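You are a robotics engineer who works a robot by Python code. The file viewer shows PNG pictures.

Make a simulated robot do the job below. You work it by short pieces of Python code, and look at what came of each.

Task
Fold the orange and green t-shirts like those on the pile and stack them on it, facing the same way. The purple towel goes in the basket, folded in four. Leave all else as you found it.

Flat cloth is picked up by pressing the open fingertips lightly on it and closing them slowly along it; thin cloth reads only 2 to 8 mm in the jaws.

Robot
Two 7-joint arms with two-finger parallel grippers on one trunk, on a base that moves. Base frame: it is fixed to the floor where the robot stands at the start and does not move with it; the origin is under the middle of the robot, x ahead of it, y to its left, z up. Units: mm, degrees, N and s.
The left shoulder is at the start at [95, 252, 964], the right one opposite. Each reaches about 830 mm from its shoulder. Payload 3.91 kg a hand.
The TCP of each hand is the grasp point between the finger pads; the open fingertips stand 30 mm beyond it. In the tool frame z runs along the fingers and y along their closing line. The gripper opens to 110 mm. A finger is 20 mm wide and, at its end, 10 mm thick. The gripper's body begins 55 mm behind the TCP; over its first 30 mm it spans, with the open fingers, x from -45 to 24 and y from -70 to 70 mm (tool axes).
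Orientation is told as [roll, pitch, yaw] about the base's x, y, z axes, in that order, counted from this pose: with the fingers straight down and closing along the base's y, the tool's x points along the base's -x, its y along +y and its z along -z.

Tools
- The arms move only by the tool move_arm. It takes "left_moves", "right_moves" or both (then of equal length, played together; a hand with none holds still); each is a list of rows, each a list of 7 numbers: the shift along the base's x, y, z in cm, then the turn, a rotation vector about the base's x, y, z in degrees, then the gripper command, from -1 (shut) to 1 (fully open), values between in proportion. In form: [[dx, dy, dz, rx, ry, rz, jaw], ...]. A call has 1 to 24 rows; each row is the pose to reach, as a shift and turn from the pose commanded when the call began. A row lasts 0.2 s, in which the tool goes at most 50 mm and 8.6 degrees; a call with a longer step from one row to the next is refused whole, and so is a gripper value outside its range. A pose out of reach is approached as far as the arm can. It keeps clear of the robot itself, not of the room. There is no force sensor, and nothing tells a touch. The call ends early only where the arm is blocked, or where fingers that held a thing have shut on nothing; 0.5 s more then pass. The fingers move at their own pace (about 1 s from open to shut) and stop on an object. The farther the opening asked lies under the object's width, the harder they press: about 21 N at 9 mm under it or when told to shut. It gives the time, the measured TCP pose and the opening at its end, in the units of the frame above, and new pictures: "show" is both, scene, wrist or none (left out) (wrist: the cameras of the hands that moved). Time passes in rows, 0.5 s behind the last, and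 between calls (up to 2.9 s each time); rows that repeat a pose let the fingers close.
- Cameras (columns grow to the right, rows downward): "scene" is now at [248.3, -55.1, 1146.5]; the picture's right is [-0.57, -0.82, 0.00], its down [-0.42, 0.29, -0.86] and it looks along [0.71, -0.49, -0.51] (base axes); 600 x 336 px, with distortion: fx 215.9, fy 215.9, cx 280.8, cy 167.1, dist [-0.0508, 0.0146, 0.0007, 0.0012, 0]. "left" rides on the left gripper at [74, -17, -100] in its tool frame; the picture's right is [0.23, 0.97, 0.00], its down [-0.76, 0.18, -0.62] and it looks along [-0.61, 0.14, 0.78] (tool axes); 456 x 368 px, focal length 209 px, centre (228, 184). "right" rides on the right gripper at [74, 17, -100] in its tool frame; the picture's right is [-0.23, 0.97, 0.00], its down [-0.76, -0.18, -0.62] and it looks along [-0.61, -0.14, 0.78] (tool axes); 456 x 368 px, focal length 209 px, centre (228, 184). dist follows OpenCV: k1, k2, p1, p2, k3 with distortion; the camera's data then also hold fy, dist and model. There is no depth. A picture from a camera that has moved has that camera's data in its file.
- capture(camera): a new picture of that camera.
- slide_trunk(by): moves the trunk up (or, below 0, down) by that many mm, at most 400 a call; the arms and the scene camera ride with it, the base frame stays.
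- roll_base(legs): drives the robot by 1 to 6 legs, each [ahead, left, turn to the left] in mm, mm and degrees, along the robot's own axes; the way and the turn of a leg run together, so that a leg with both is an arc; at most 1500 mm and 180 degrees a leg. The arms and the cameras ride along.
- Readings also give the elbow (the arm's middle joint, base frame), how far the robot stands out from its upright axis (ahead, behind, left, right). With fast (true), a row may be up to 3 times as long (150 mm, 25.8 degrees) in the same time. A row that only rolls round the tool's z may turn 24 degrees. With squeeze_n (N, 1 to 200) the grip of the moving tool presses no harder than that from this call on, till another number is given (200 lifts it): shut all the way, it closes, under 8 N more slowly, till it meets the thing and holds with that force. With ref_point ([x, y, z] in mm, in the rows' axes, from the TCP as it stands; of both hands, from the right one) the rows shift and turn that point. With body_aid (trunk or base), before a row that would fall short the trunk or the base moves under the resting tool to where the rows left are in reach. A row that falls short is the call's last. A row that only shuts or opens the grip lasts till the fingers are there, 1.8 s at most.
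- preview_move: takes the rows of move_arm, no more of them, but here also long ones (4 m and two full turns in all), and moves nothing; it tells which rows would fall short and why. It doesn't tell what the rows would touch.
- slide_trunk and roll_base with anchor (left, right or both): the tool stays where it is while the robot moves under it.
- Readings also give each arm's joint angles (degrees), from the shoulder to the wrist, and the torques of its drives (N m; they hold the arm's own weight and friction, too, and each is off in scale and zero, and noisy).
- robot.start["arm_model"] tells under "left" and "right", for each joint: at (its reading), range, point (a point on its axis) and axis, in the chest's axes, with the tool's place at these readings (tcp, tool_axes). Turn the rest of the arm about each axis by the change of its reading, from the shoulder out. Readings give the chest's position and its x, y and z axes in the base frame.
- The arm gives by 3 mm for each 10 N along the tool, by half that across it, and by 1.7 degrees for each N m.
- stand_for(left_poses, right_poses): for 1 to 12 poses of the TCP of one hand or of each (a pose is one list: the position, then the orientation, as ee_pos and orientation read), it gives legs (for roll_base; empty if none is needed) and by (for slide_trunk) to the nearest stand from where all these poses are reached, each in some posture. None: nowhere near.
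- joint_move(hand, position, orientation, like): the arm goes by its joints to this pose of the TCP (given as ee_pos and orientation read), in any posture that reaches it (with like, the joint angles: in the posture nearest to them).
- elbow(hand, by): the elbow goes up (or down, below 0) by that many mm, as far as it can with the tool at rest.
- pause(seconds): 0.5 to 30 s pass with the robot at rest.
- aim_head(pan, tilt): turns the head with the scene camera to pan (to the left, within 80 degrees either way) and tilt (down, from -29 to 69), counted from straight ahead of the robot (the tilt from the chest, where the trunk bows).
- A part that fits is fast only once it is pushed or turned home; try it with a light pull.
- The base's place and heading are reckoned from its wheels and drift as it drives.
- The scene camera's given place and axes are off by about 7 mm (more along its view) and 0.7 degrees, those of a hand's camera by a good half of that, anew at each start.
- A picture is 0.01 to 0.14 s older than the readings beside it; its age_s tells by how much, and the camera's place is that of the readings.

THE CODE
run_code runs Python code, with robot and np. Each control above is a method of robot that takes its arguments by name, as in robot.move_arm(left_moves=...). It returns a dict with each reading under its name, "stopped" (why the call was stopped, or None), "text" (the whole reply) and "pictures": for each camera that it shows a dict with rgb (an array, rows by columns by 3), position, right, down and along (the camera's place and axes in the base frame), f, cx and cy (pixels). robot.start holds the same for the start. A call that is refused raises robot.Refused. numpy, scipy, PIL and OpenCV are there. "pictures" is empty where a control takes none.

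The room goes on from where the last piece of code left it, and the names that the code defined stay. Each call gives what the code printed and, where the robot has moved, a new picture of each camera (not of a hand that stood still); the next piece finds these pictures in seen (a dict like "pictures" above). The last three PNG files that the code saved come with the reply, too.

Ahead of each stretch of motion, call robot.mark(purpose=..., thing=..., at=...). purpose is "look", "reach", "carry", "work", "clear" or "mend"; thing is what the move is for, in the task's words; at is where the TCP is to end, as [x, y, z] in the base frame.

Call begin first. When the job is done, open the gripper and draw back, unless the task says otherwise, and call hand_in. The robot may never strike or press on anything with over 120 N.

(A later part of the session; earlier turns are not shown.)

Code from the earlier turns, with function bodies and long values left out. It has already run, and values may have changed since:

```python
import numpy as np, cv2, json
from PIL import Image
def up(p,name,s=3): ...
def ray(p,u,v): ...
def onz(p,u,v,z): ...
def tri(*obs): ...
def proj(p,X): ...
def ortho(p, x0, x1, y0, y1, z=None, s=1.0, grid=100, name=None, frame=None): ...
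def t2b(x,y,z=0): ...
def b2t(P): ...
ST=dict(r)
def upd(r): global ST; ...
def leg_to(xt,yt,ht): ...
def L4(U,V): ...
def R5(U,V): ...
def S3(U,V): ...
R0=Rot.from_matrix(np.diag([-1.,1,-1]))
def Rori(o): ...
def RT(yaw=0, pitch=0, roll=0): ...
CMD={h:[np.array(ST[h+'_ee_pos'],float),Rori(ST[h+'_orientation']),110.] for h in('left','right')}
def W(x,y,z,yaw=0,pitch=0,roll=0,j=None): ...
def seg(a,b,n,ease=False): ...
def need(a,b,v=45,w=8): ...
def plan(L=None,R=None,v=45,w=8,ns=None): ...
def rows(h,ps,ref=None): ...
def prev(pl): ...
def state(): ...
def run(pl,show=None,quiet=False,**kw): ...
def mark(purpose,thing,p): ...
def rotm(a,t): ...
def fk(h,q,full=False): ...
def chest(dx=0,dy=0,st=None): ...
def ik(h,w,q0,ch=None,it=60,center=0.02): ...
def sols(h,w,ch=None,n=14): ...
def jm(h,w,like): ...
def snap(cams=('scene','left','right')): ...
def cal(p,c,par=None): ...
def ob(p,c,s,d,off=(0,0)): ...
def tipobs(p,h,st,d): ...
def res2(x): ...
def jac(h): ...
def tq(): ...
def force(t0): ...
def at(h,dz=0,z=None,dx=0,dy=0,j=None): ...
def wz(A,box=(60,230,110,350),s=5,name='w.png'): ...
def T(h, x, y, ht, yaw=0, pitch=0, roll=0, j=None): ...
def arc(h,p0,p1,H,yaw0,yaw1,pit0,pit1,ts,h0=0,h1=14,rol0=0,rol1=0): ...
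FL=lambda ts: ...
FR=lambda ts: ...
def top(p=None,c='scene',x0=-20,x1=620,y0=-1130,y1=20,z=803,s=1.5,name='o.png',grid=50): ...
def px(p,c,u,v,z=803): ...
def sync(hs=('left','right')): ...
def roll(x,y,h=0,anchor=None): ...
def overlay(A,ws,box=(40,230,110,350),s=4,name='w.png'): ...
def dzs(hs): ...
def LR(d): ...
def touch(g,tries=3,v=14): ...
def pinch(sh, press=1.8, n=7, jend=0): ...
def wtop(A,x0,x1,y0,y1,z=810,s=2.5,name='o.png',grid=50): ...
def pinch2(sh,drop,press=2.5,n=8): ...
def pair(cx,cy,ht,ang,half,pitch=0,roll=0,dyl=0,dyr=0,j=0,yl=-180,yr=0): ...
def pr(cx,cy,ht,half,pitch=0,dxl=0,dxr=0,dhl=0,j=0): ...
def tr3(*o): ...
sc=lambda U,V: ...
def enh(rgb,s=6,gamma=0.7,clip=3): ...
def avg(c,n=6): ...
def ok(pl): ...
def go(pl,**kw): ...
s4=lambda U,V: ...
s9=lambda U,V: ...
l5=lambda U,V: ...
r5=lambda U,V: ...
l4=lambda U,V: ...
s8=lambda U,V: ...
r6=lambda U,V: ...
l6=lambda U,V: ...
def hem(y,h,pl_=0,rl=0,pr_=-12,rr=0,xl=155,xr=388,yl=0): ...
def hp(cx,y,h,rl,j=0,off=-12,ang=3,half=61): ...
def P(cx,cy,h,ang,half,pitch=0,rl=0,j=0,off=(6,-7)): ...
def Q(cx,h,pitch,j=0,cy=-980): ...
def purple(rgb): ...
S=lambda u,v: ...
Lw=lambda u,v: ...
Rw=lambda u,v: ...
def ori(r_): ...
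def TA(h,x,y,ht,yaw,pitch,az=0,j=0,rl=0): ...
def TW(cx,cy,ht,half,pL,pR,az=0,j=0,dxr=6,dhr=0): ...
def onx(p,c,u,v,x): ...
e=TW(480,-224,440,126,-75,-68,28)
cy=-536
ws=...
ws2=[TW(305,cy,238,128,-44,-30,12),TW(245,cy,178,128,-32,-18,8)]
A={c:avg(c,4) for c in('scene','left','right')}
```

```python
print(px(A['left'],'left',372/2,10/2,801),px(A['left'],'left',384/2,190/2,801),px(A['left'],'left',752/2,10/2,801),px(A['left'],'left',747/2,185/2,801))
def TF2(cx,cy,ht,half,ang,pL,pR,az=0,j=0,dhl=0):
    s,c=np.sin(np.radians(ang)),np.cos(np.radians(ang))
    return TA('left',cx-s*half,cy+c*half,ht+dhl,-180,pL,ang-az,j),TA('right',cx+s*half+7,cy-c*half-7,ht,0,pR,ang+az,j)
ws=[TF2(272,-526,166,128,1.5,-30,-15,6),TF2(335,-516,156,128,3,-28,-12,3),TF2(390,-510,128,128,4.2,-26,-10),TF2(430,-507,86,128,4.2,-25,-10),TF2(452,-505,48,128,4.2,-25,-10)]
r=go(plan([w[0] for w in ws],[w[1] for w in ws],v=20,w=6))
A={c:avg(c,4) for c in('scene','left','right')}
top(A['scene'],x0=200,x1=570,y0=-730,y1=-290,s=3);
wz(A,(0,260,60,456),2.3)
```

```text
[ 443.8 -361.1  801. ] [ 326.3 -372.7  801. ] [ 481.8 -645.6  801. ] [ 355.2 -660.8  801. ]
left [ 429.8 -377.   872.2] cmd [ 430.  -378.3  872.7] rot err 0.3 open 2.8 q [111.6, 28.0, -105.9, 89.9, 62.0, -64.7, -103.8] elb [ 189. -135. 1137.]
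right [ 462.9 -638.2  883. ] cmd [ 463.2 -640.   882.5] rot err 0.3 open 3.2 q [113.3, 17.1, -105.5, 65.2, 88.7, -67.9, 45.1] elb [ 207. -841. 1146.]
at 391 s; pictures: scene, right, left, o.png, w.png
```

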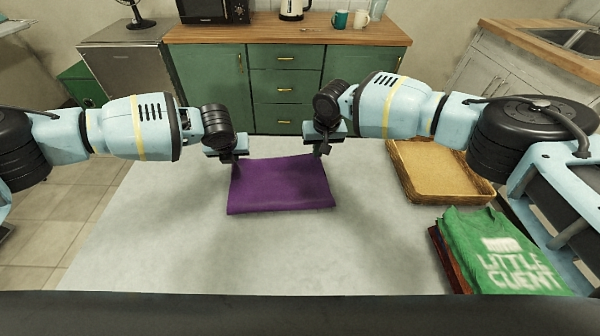

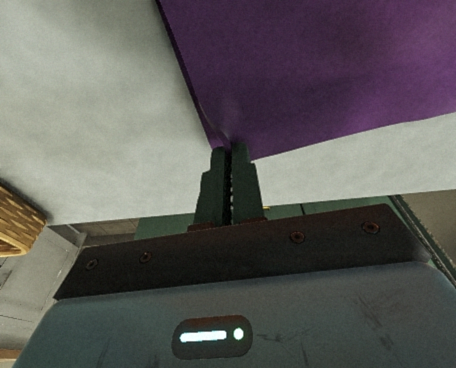

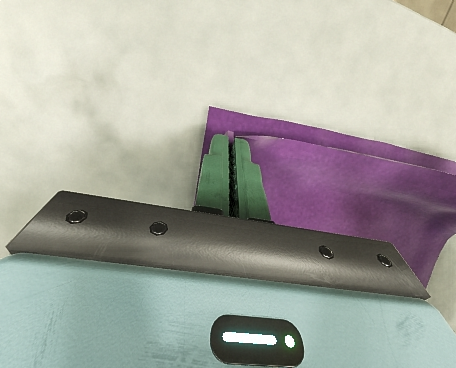

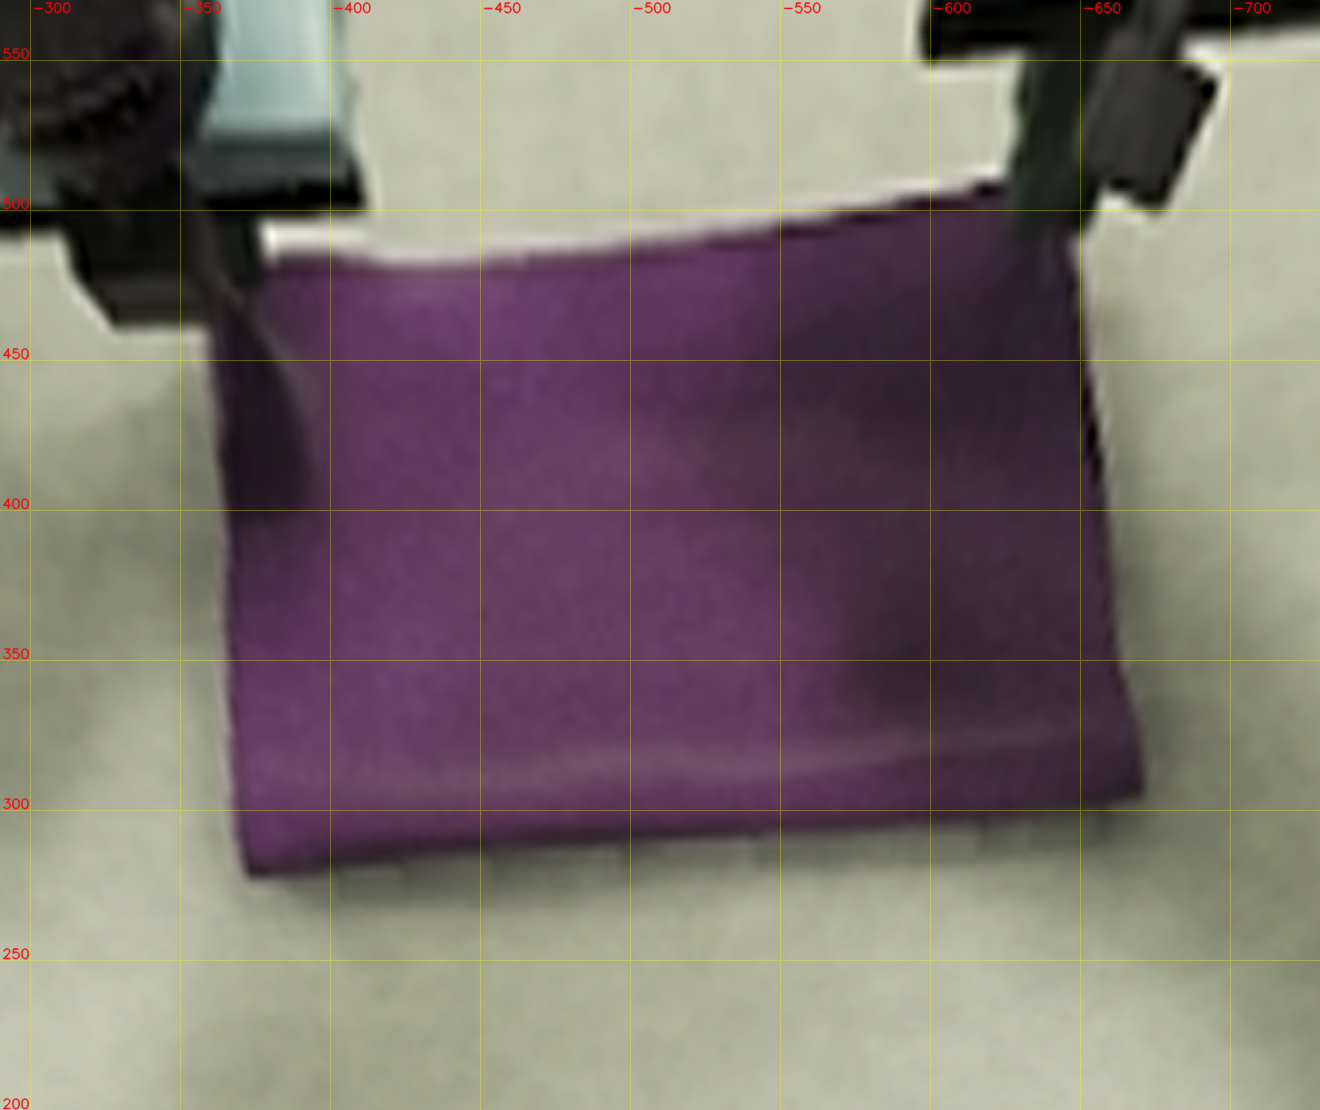

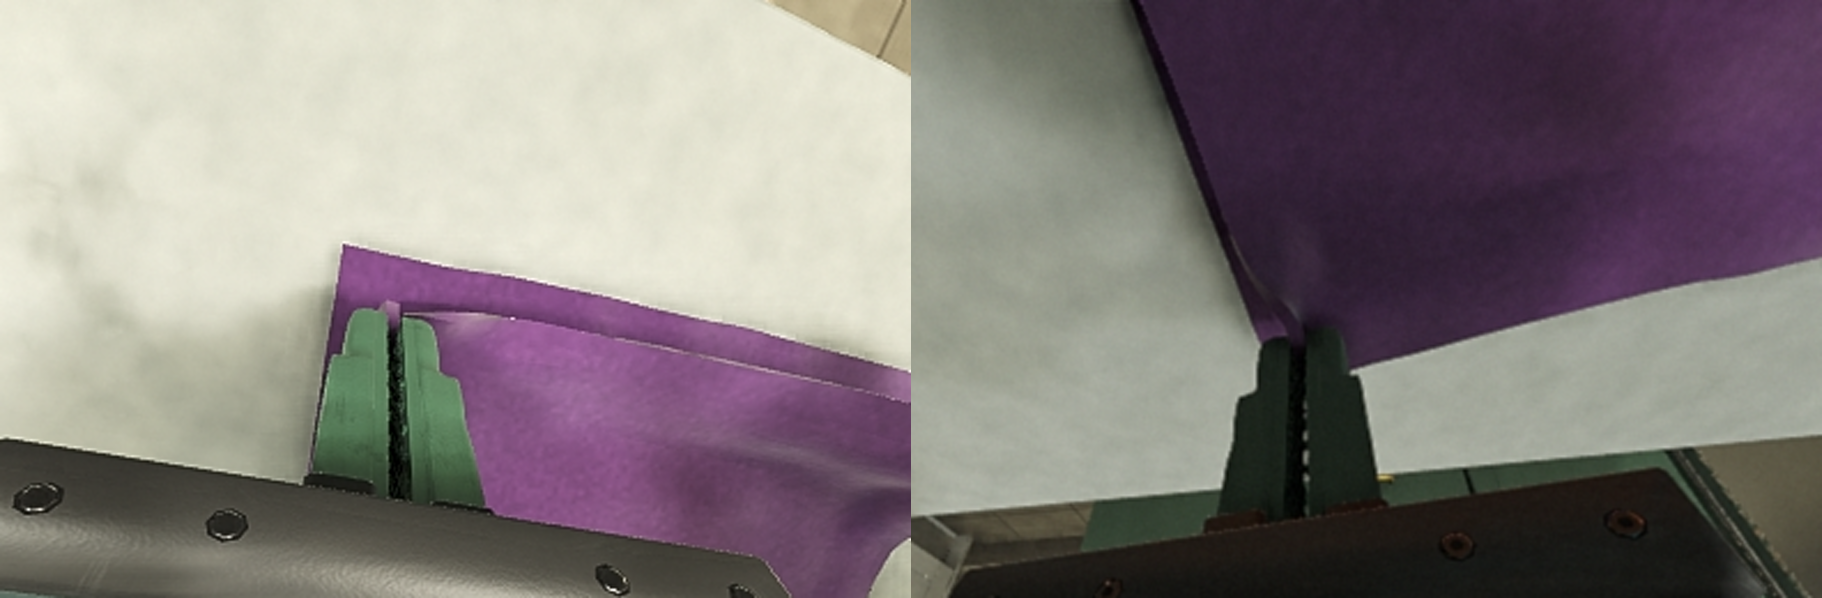

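```python
print('BL',px(A['left'],'left',60+343/2.3-.5,244/2.3-.5,801),'edge',px(A['left'],'left',60+600/2.3-.5,294/2.3-.5,801),px(A['left'],'left',60+900/2.3-.5,370/2.3-.5,801))
print('R side',px(A['right'],'right',60+(1262-911)/2.3-.5,338/2.3-.5,807),px(A['right'],'right',60+(1132-911)/2.3-.5,5/2.3-.5,807))
for h in('left','right'):print(b2t(CMD[h][0]+30*(CMD[h][1]*R0).apply([0,0,1.])).round(1))
```

```text
BL [ 471.7 -356.5  801. ] edge [ 482.1 -460.4  801. ] [ 489.7 -609.3  801. ]
R side [ 491.5 -657.1  807. ] [ 384.1 -668.3  807. ]
[ 442.6 -377.3  845.5]
[ 468.4 -639.7  853. ]
at 391 s; pictures: none, as the robot has not moved
```

```python
a=[TA('left',455,-375.5,24,-180,-22,4.5),TA('left',459,-375,8,-180,-20,4.5),TA('left',458,-362,9,-180,-20,4.5,30)]
b=[TA('right',481,-639.5,25,0,-8,4.5),TA('right',486,-639.5,10,0,-6,4.5),TA('right',487,-652.5,11,0,-6,4.5,30)]
r=go(plan(a[:2],b[:2],v=14),quiet=True)
mark('clear','purple towel',b[2])
r=go(plan(a[2:],b[2:],v=14,ns=[3]))
A={c:avg(c,4) for c in('left','right')}
wz(A,(40,230,110,350),4)
```

```text
left [ 447.9 -361.5  834.7] cmd [ 447.8 -362.8  834.7] rot err 0.3 open 30.0 q [108.5, 25.8, -106.6, 79.2, 68.5, -61.0, -112.6] elb [ 193. -147. 1119.]
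right [ 483.5 -651.1  846. ] cmd [ 483.9 -652.7  845.8] rot err 0.3 open 30.2 q [107.8, 11.5, -103.5, 48.8, 91.2, -69.6, 33.6] elb [ 209. -808. 1114.]
at 394 s; pictures: scene, right, left, w.png
```

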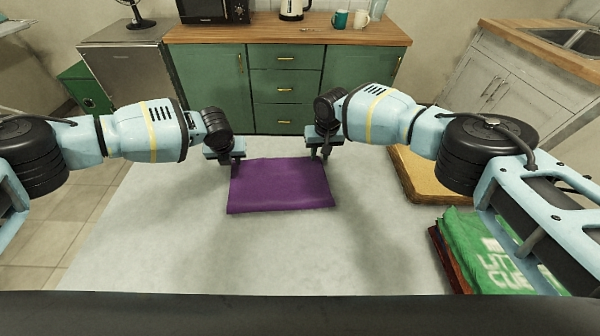

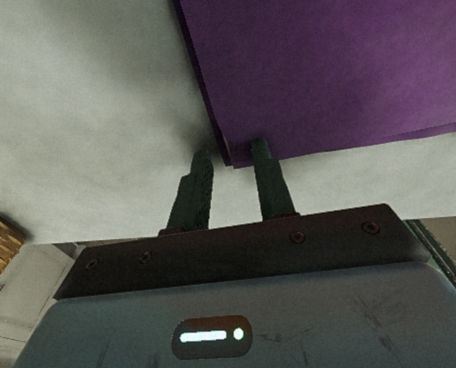

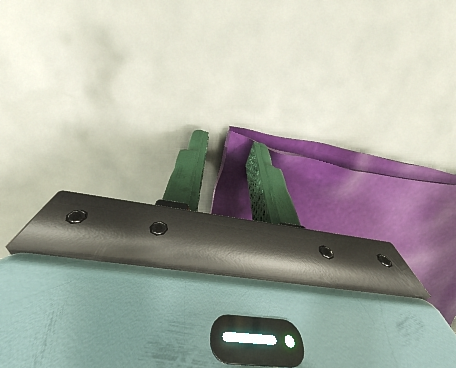

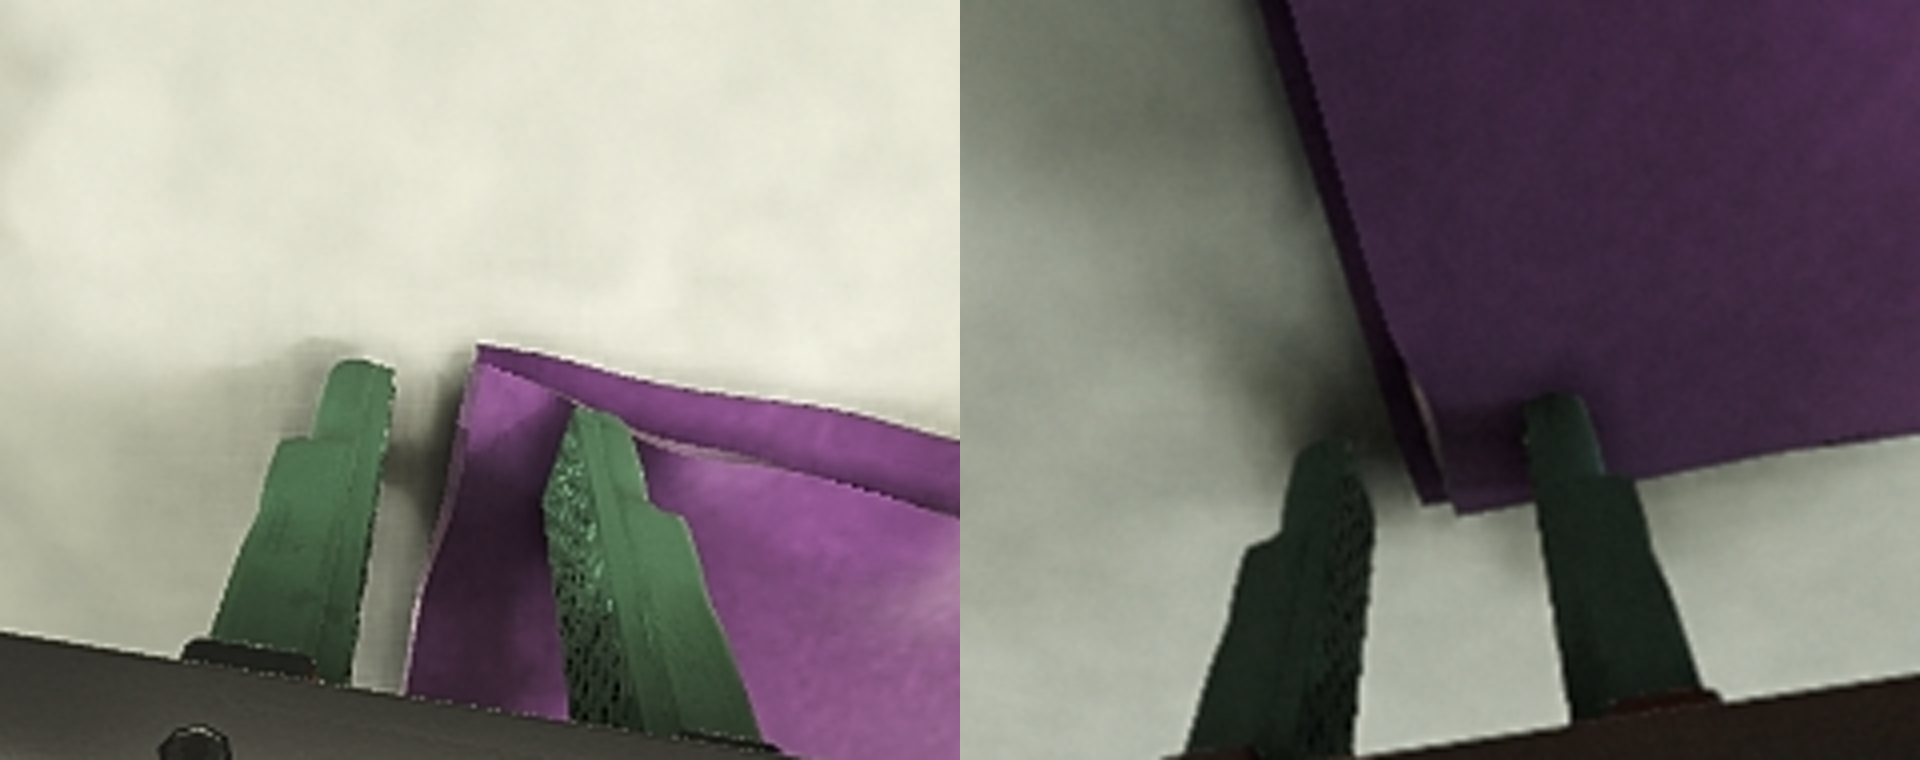

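```python
a=[TA('left',456,-364,22,-180,-14,4.5,36),TA('left',449,-374,26,-180,-4,4.5,40)]
b=[TA('right',478,-642,45,0,-4,4.5,34),TA('right',310,-396,40,0,0,4.5,42)]
gL=TA('left',448,-376,3,-180,0,4.5,40,rl=-8);gR=TA('right',310,-398,3,0,0,4.5,42,rl=-8)
print(ok(plan(a+[gL],b+[gR],v=45)))
mark('reach','purple towel',gR)
r=go(plan(a,b,v=[20,45]))
A={c:avg(c,4) for c in('left','right')}
overlay(A,dict(left=gL,right=gR))
```

```text
True
left [ 446.7 -373.3  853.2] cmd [ 446.9 -374.2  853.4] rot err 0.2 open 39.0 q [108.4, 19.6, -101.2, 64.7, 86.9, -73.0, -128.7] elb [ 203. -182. 1119.]
right [ 309.6 -394.7  875.2] cmd [ 310. -396.  875.] rot err 0.1 open 41.8 q [111.1, -11.6, -103.7, 63.0, 92.8, -77.0, 69.9] elb [ 200. -675. 1133.]
at 397 s; pictures: scene, right, left, w.png
```

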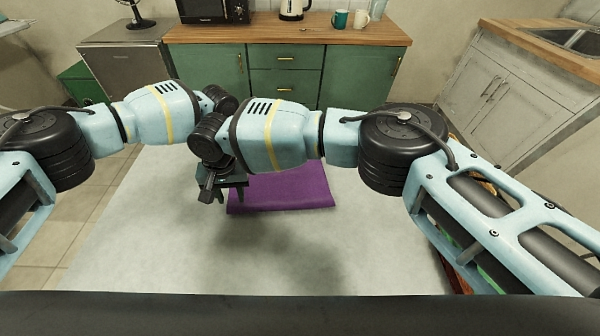

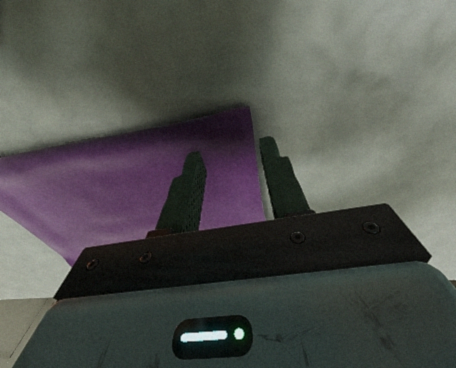

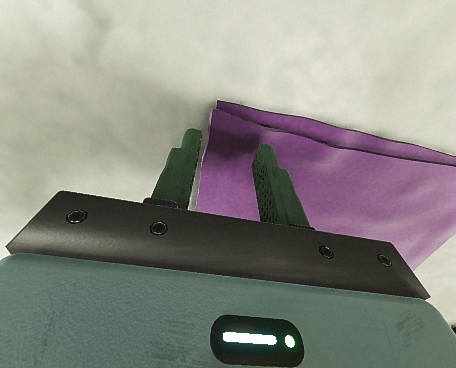

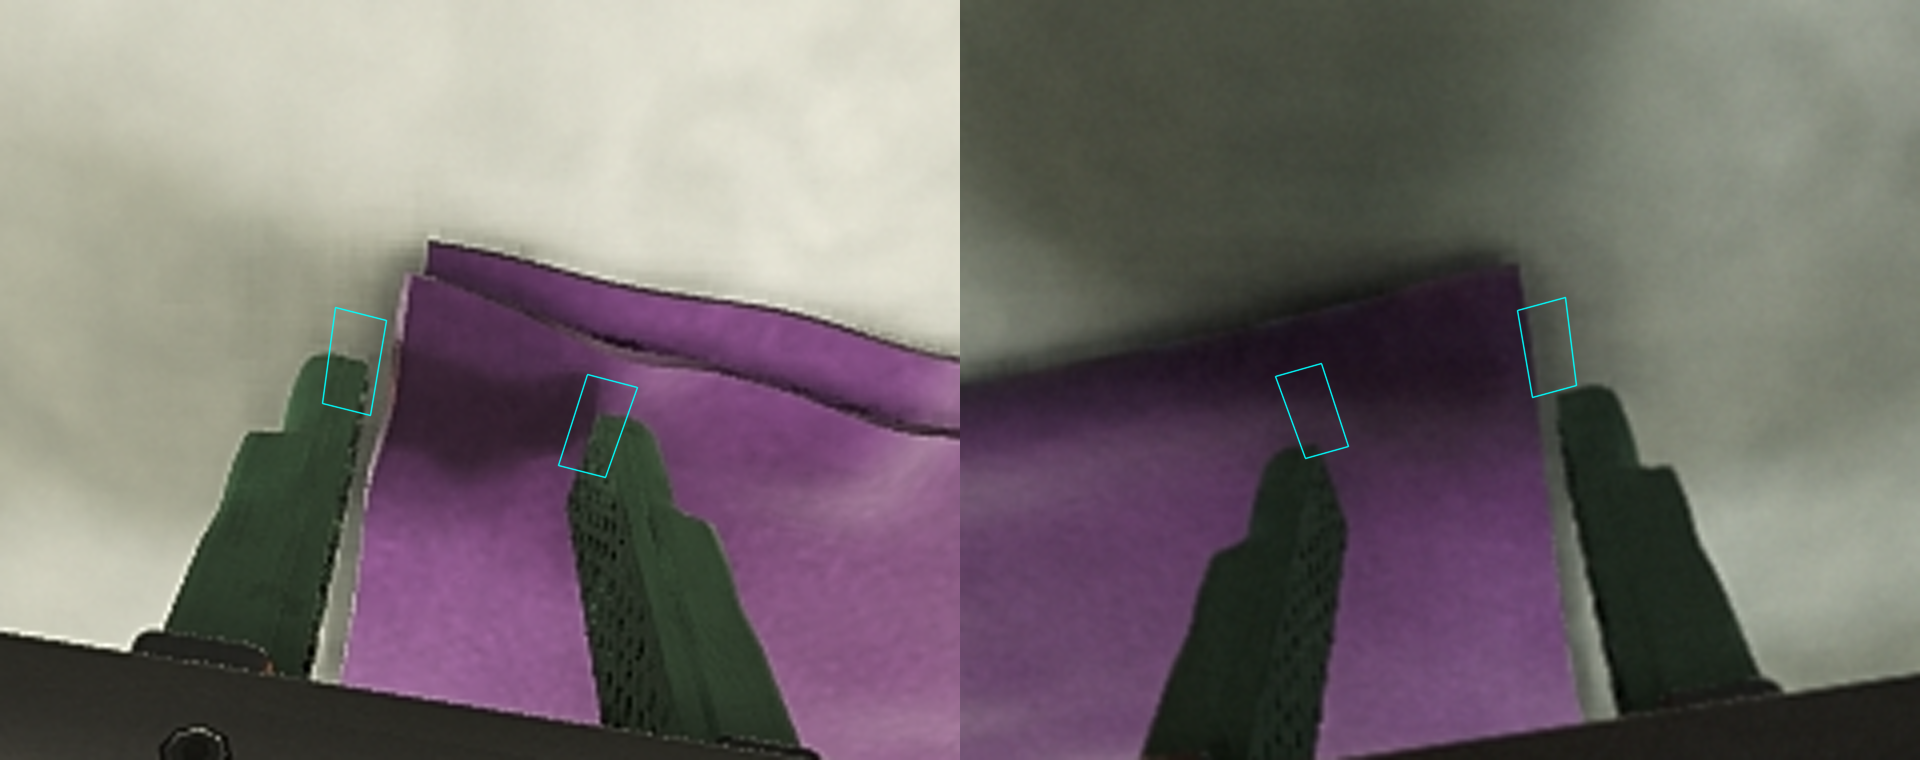

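```python
gL=TA('left',446,-376.5,2,-180,0,4.5,40,rl=-8);gR=TA('right',310,-395.5,2,0,0,4.5,42,rl=-8)
touch(dict(left=gL,right=gR))
A={c:avg(c,4) for c in('left','right')}
wz(A,(40,230,110,350),4);state()
```

```text
dz {'left': np.float64(0.1), 'right': np.float64(12.3)} {'left': 829.3, 'right': 849.0}
dz {'left': np.float64(1.2), 'right': np.float64(12.1)} {'left': 827.9, 'right': 848.8}
left [ 445.1 -370.4  827.9] cmd [ 445.7 -372.3  826.7] rot err 0.3 open 39.0 q [103.4, 21.3, -96.8, 60.5, 92.1, -69.7, -136.8] elb [ 197. -173. 1094.]
right [ 309.5 -391.2  848.8] cmd [ 309.7 -391.3  836.7] rot err 2.4 open 41.8 q [108.3, -17.0, -106.5, 54.9, 91.4, -79.8, 67.9] elb [ 188. -645. 1118.]
at 398 s; pictures: scene, right, left, w.png
```

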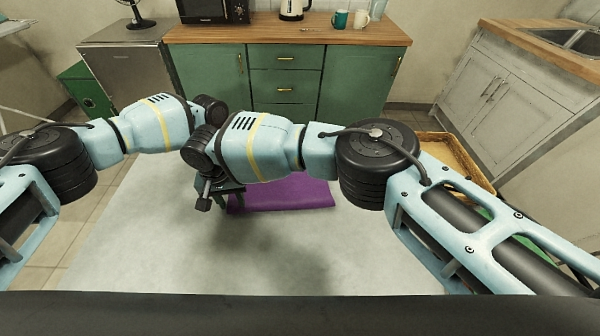

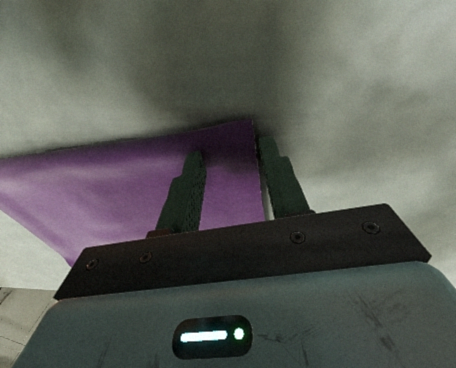

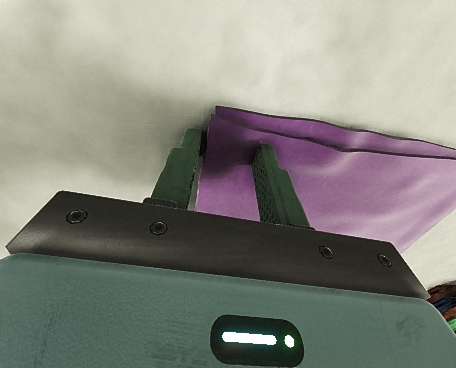

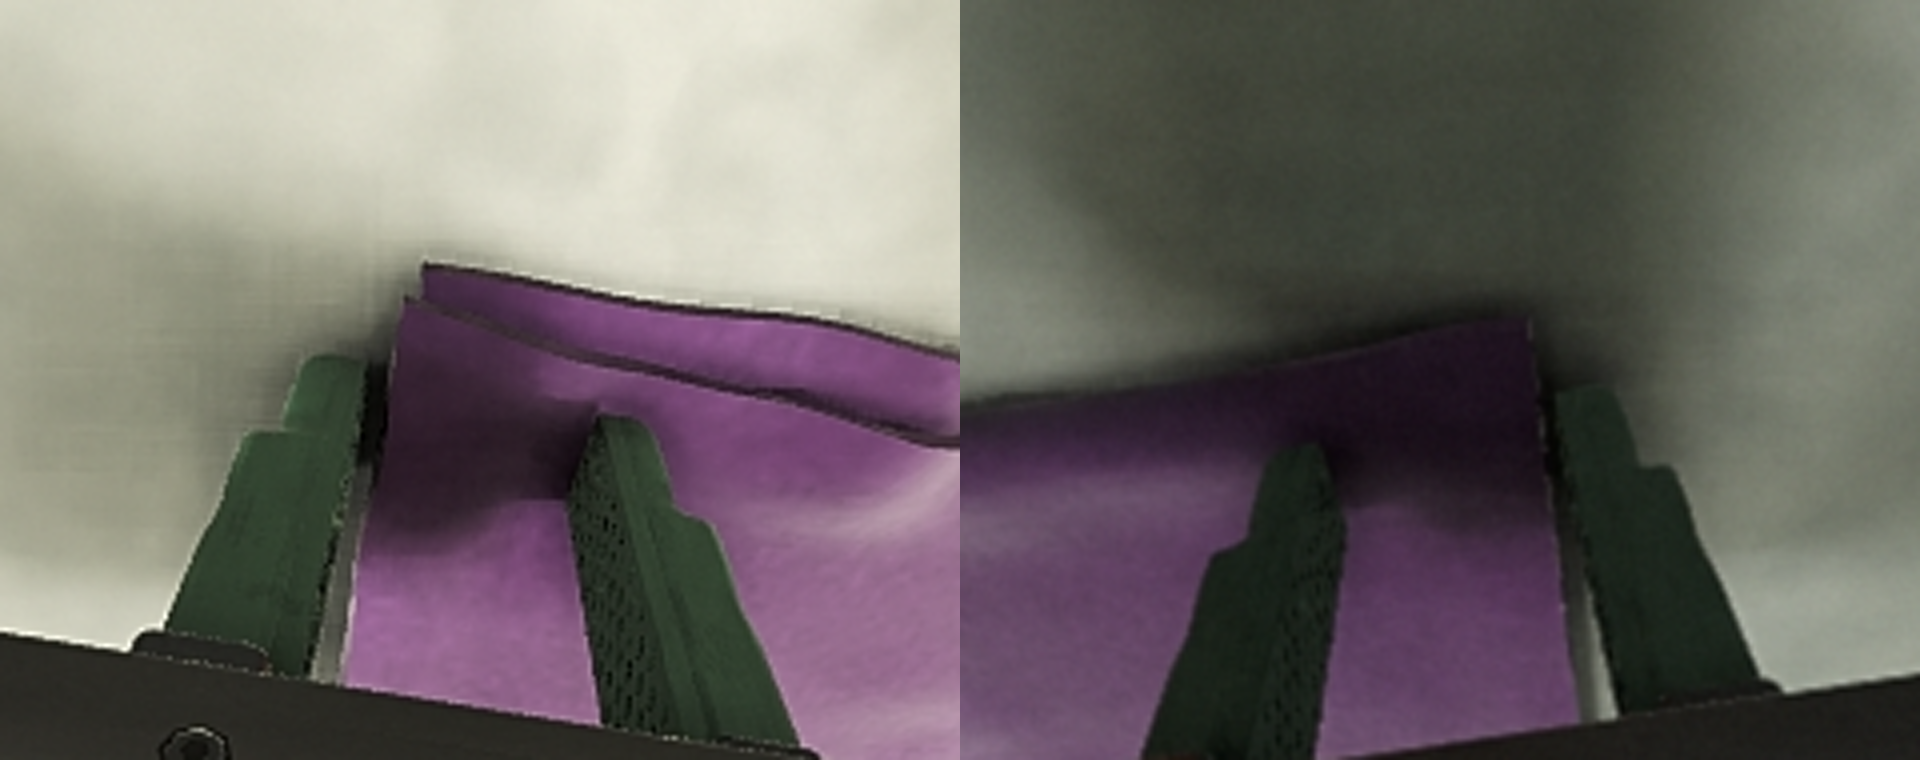

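```python
print({k:ST[k] for k in ST if 'torque' in k or 'joint' in k})
print(ST.get('text','')[-700:])
for rl in(-8,-4,0):
    w=TA('right',310,-395.5,2,0,0,4.5,42,rl=rl)
    print(rl,robot.preview_move(right_moves=rows('right',[w]))['text'])
```

```text
{'left_joint angles': [103.4, 21.3, -96.8, 60.5, 92.1, -69.7, -136.8], 'left_joint torques': [20.02, 2.56, 5.82, -0.13, -0.04, -0.13, 0.05], 'right_joint angles': [108.3, -17.0, -106.5, 54.9, 91.4, -79.8, 67.9], 'right_joint torques': [18.46, -1.07, 6.64, -0.49, -0.02, 0.04, -0.01], "left joints allow a turn about the tool's z of": [30.0, -310.0], "right joints allow a turn about the tool's z of": [100.0, -240.0]}
-263.0, 1094.1]
right_ee_pos: [633.9, -503.0, 848.8]
right_orientation: [-5.6, 0.0, -11.1]
right_opening: 41.8
right_joint angles: [108.3, -17.0, -106.5, 54.9, 91.4, -79.8, 67.9]
right_joint torques: [18.46, -1.07, 6.64, -0.49, -0.02, 0.04, -0.01]
right_elbow: [448.9, -714.9, 1118.1]
left joints allow a turn about the tool's z of: [30.0, -310.0]
right joints allow a turn about the tool's z of: [100.0, -240.0]
trunk travel left (down, up): [-422.0, 93.0]
robot x, y, heading: [132.3, -491.3, -16.2]
stands out: [720.0, 280.0, 420.0, 320.0]
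chest position: [170.2, -504.0, 1167.9]
chest axes: [[0.8752, -0.2485, -0.415], [0.2731, 0.962, 0.0], [0.3992, -0.1134, 0.9098]]
head pan, tilt: [-0.1, 49.9]
-8 every row is in reach
-4 every row is in reach
0 every row is in reach
at 398 s; pictures: scene
```

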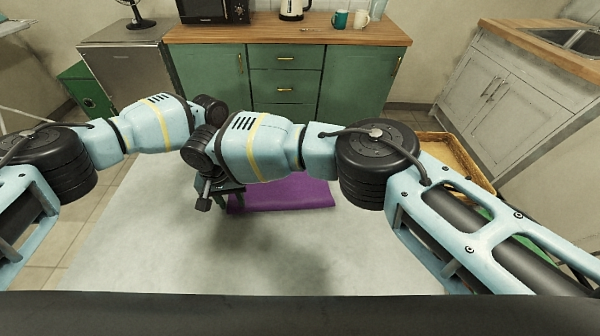

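```python
print(ST['text'][:300]); print(ST.get('stopped'))
CMD['right']=[np.array(ST['right_ee_pos'],float),Rori(ST['right_orientation']),42]
for rl,y in((-8,-395.5),(-5,-395.5),(-2,-395.5),(0,-395.5)):
    w=TA('right',310,y,0,0,0,4.5,42,rl=rl)
    print(rl,robot.preview_move(right_moves=rows('right',[w]))['text'])
```

```text
t: 398.4
left_ee_pos: [770.1, -519.5, 827.9]
left_orientation: [8.1, 0.3, 168.8]
left_opening: 39.0
left_joint angles: [103.4, 21.3, -96.8, 60.5, 92.1, -69.7, -136.8]
left_joint torques: [20.02, 2.56, 5.82, -0.13, -0.04, -0.13, 0.05]
left_elbow: [584.0, -263.0, 1094.1]
right_ee_pos: [633.9, -503.0, 
None
-8 every row is in reach
-5 every row is in reach
-2 every row is in reach
0 every row is in reach
at 398 s; pictures: scene
```

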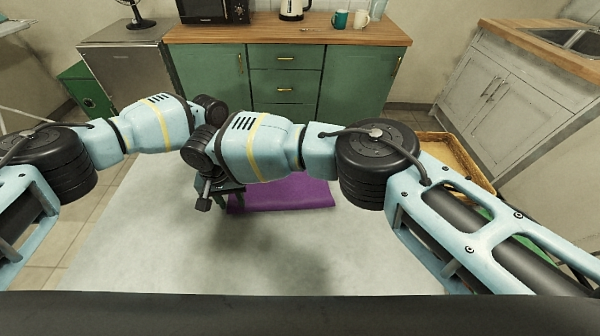

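```python
r=run(plan(None,[at('right',dz=-9)],v=5));print(r['text'][-250:]);print(ST['right_joint torques'])
```

```text
left [ 445.2 -370.4  827.9] cmd [ 445.7 -372.3  826.7] rot err 0.3 open 39.0 q [103.4, 21.2, -96.8, 60.4, 92.1, -69.7, -136.9] elb [ 197. -174. 1095.]
right [ 309.3 -391.2  840.4] cmd [ 309.5 -391.2  839.8] rot err 0.1 open 42.0 q [106.1, -16.9, -104.8, 54.1, 88.5, -80.5, 67.6] elb [ 186. -646. 1107.]
.0]
robot x, y, heading: [132.3, -491.3, -16.2]
stands out: [720.0, 280.0, 420.0, 320.0]
chest position: [170.1, -504.0, 1168.3]
chest axes: [[0.8755, -0.2485, -0.4143], [0.2731, 0.962, 0.0001], [0.3985, -0.1132, 0.9101]]
head pan, tilt: [-0.1, 49.9]
[17.82, -1.37, 6.32, -0.67, -0.04, -0.04, -0.05]
at 399 s; pictures: scene, right
```

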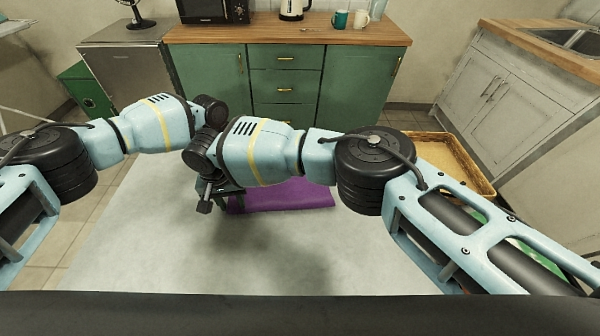

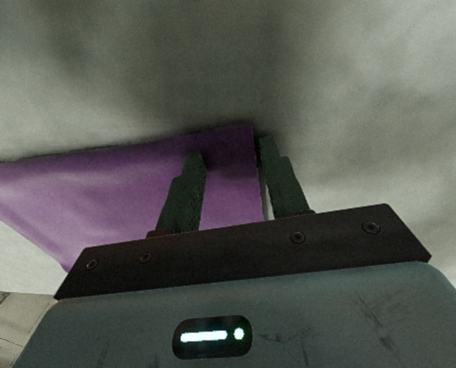

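```python
a=[at('left',z=825.8,j=39),at('left',z=824,dx=1,dy=-13,j=0),at('left',z=824,dx=1,dy=-13,j=0)]
b=[at('right',z=835.3,j=41),at('right',z=834,dx=1,dy=-14,j=0),at('right',z=834,dx=1,dy=-14,j=0)]
r=go(plan(a,b,ns=[1,8,1]))
mark('work','purple towel',TA('left',470,-630,20,-180,0,4.5))
r=go(plan([TA('left',447.5,-398,32,-180,0,4.5,0,rl=-3)],[TA('right',311.5,-417,32,0,0,4.5,0,rl=-3)],v=14))
A={c:avg(c,4) for c in('left','right')}
wz(A,(40,230,110,350),4)
```

```text
left [ 446.  -382.3  828.3] cmd [ 446.7 -385.3  824. ] rot err 0.2 open 7.8 q [103.2, 19.1, -96.5, 58.5, 92.0, -70.3, -136.6] elb [ 200. -185. 1093.]
right [ 310.5 -403.9  838.3] cmd [ 310.5 -405.2  834. ] rot err 0.4 open 8.0 q [106.1, -14.1, -104.7, 57.7, 87.6, -79.9, 68.4] elb [ 192. -661. 1106.]
left [ 447.  -395.4  860.2] cmd [ 447.4 -396.4  859.5] rot err 0.2 open 6.0 q [107.6, 16.2, -98.9, 58.7, 92.1, -75.3, -132.6] elb [ 208. -202. 1117.]
right [ 311.7 -415.8  867.8] cmd [ 311.4 -415.4  867. ] rot err 0.4 open 6.5 q [108.9, -9.2, -101.9, 65.1, 88.3, -80.3, 70.3] elb [ 202. -688. 1123.]
at 402 s; pictures: scene, right, left, w.png
```

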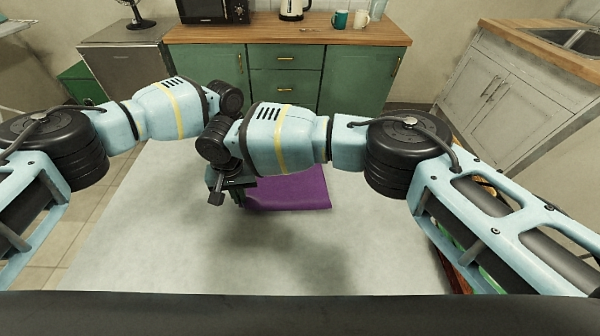

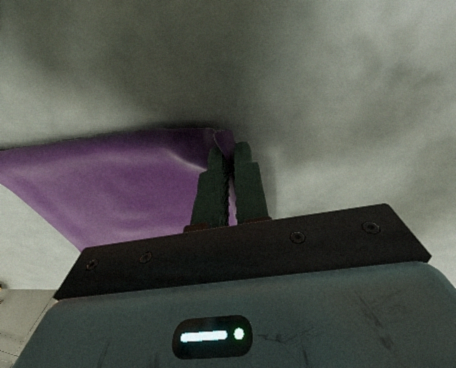

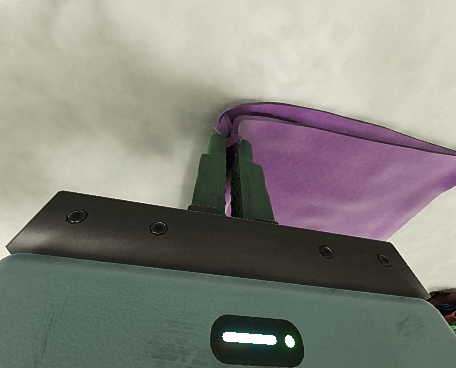

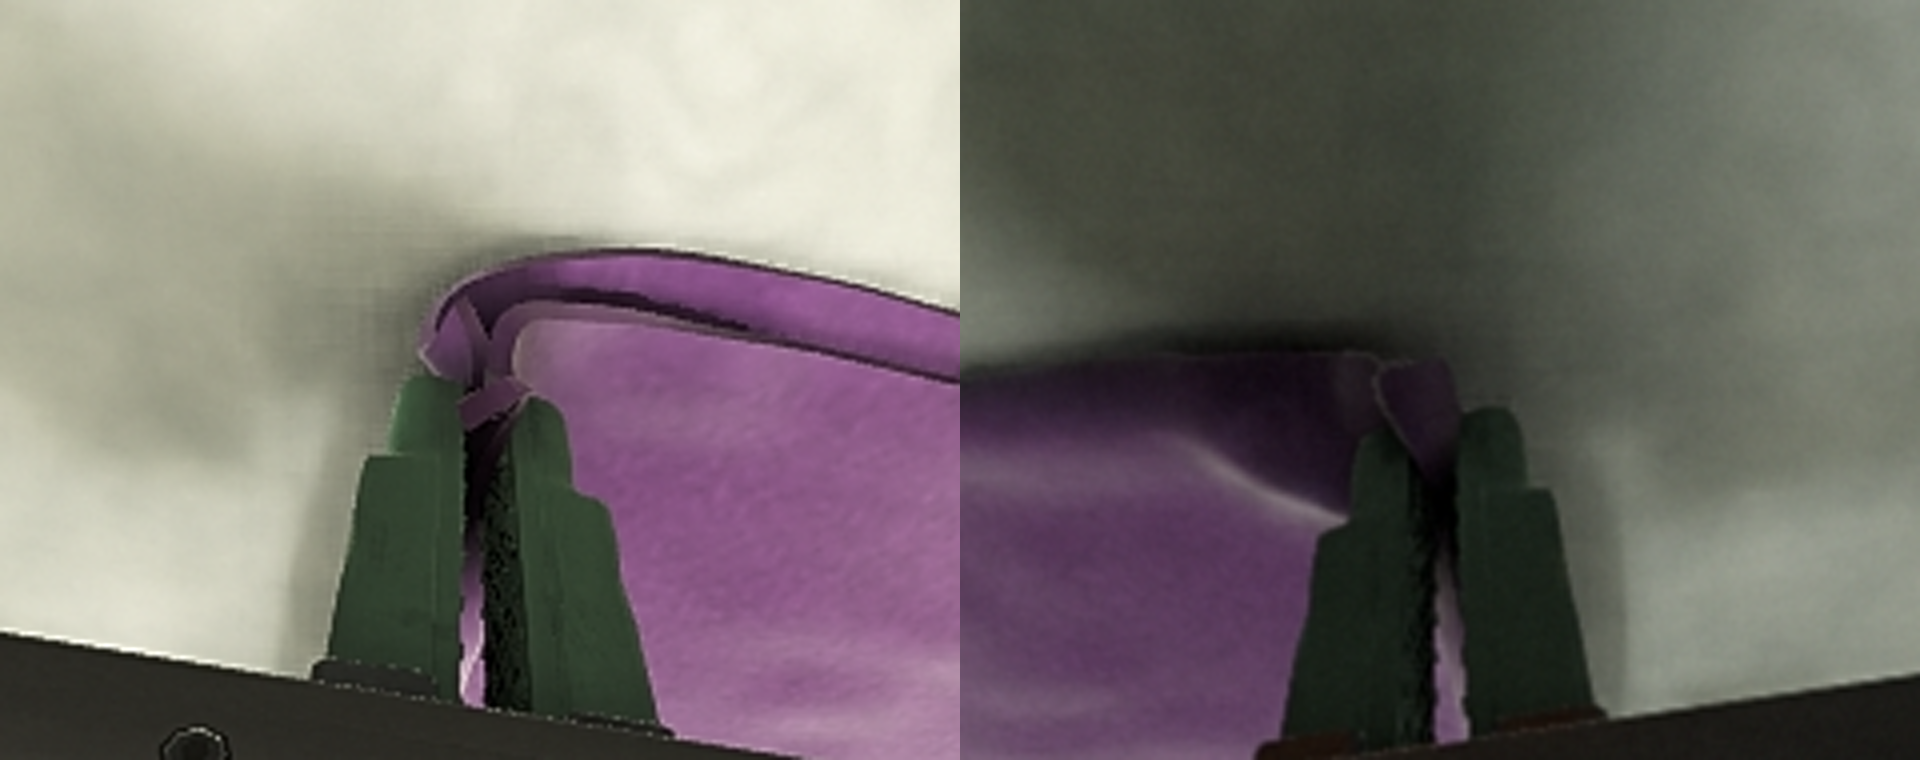

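```python
S_=avg('scene',4);top(S_,x0=200,x1=570,y0=-730,y1=-290,s=2.5)
def F2(y,h,rl,j=0,dy=-16,sh=0):
    dx=(-393-y)*0.079
    return TA('left',447+dx,y+sh,h,-180,0,4.5,j,rl=rl),TA('right',311+dx,y+dy+sh,h,0,0,4.5,j,rl=rl)
w1=[F2(-415,62,2,dy=-19),F2(-440,84,6,dy=-19)]
w2=[F2(-590,62,16,sh=110),F2(-612,24,20,sh=110),F2(-650,20,6,20,sh=110)]
print(ok(plan([w[0] for w in w1+w2],[w[1] for w in w1+w2],v=22,w=6)))
```

```text
left hand would fall short: row 7, 8, 9, 10, 11, 12, 13 (row 7: the arm would meet the robot's body; short by 12.0 mm and 2.0 degrees; the last pose is in reach with the trunk moved by -150.0 mm; with body_aid the robot looks for a place from which the rows are in reach)
False
at 402 s; pictures: scene, o.png
```

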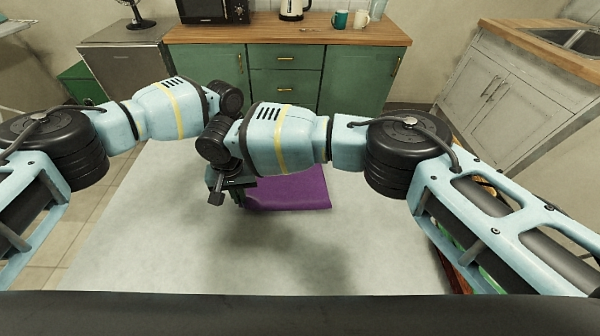

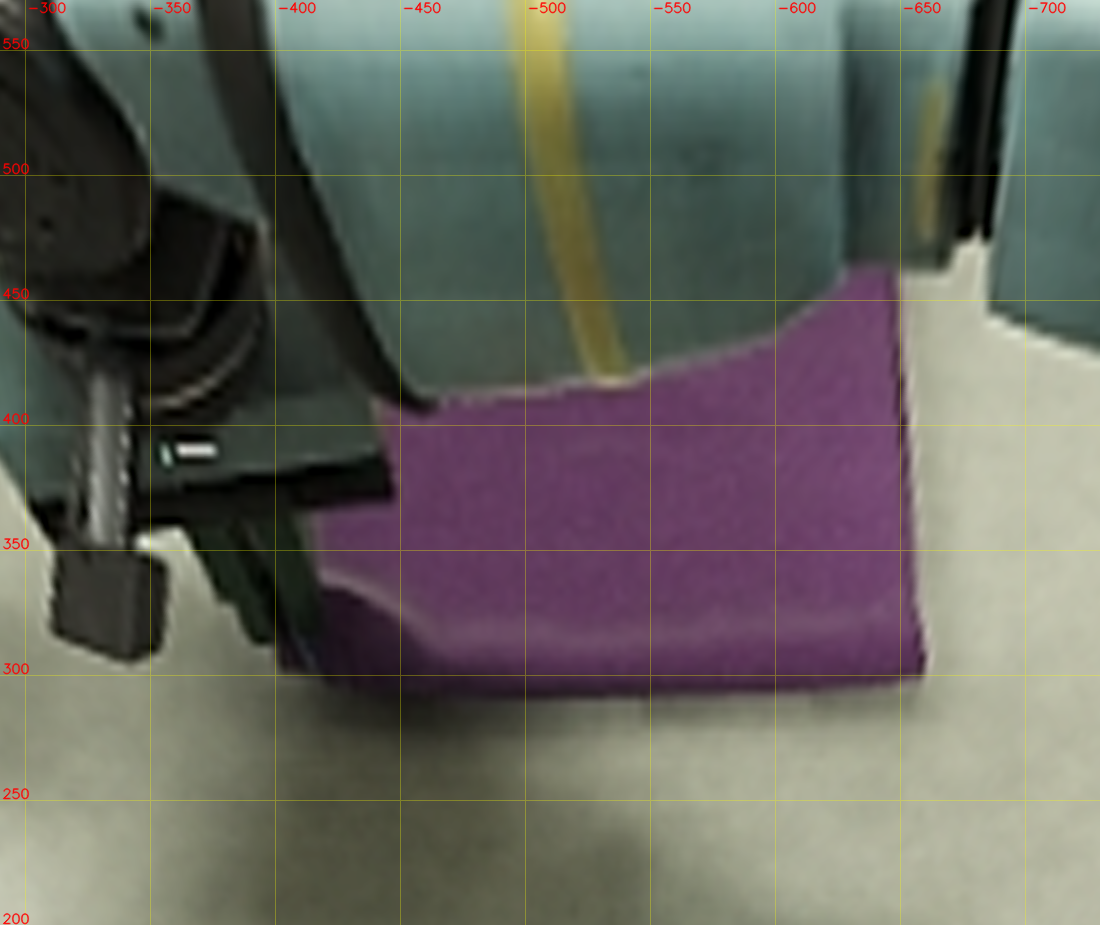

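```python
def F2(y,h,rl,j=0,dy=-16,sh=0,p=0):
    dx=(-393-y)*0.066
    return TA('left',447+dx,y+sh,h,-180,p,4,j,rl=rl),TA('right',311+dx,y+dy+sh,h,0,0,4,j,rl=rl)
for sh in(150,170):
    w1=[F2(-408,76,3,dy=-19)]
    w2=[F2(-590,58,12,sh=sh),F2(-612,24,16,sh=sh),F2(-640,22,8,30,sh=sh)]
    print(sh,ok(plan([w[0] for w in w1+w2],[w[1] for w in w1+w2],v=15,w=6)))
```

```text
left hand would fall short: row 10, 11, 12 (row 10: the arm is stretched; short by 14.0 mm and 1.0 degrees; the last pose is in reach with the trunk moved by -50.0 mm; with body_aid the robot looks for a place from which the rows are in reach)
150 False
left hand would fall short: row 10 (row 10: the arm would meet the other arm; short by 12.0 mm and 3.0 degrees; the last pose is in reach with the trunk moved by -50.0 mm; with body_aid the robot looks for a place from which the rows are in reach)
170 False
at 402 s; pictures: scene
```

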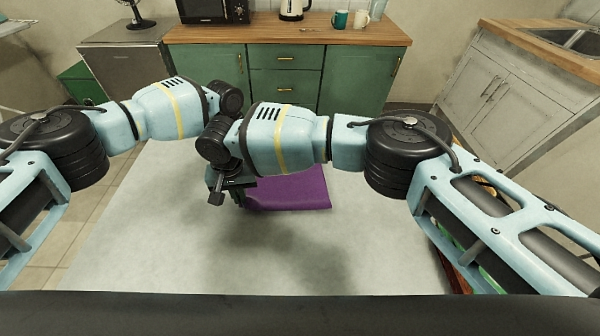

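```python
def F2(y,h,rl,j=0,dy=-16,sh=0,p=0,sx=0):
    dx=(-393-y)*0.066
    return TA('left',447+dx+sx,y+sh,h,-180,p,4,j,rl=rl),TA('right',311+dx+sx,y+dy+sh,h,0,p,4,j,rl=rl)
for sh,p,sx in((160,-8,0),(160,-8,-12),(160,0,-15)):
    w1=[F2(-408,76,3,dy=-19,p=p/2)]
    w2=[F2(-590,58,12,sh=sh,p=p,sx=sx),F2(-612,24,16,sh=sh,p=p,sx=sx),F2(-640,22,8,30,sh=sh,p=p,sx=sx)]
    print(sh,p,sx,ok(plan([w[0] for w in w1+w2],[w[1] for w in w1+w2],v=15,w=6)))
```

```text
160 -8 0 True
160 -8 -12 True
160 0 -15 True
at 402 s; pictures: scene
```

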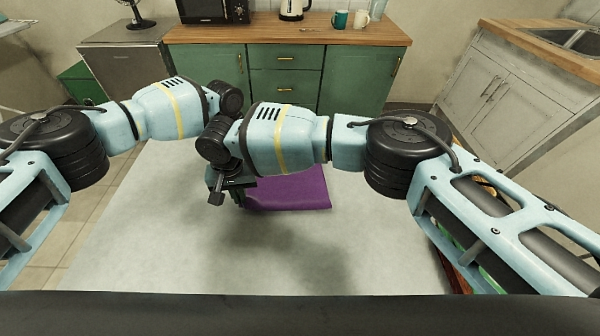

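```python
w1=[F2(-408,78,3,dy=-19,p=-4)]
r=go(plan([w[0] for w in w1],[w[1] for w in w1],v=20,w=6),quiet=True)
r=roll(-165,-675);state()
A={c:avg(c,4) for c in('scene','left','right')}
top(A['scene'],x0=200,x1=570,y0=-730,y1=-400,s=2.5);
wz(A,(0,260,40,456),2.2)
```

```text
base [-166.  -673.5  -15.1] None
left [ 457.8 -562.6  905.5] cmd [ 457.8 -562.6  905.5] rot err 0.0 open 6.0 q [113.2, 14.6, -100.3, 63.4, 88.8, -80.1, -126.3] elb [ 222. -367. 1146.]
right [ 322.2 -584.9  912.5] cmd [ 322.2 -584.9  912.5] rot err 0.0 open 6.5 q [113.8, -1.3, -99.4, 78.3, 88.3, -76.7, 75.9] elb [ 228. -889. 1151.]
at 406 s; pictures: scene, right, left, o.png, w.png
```

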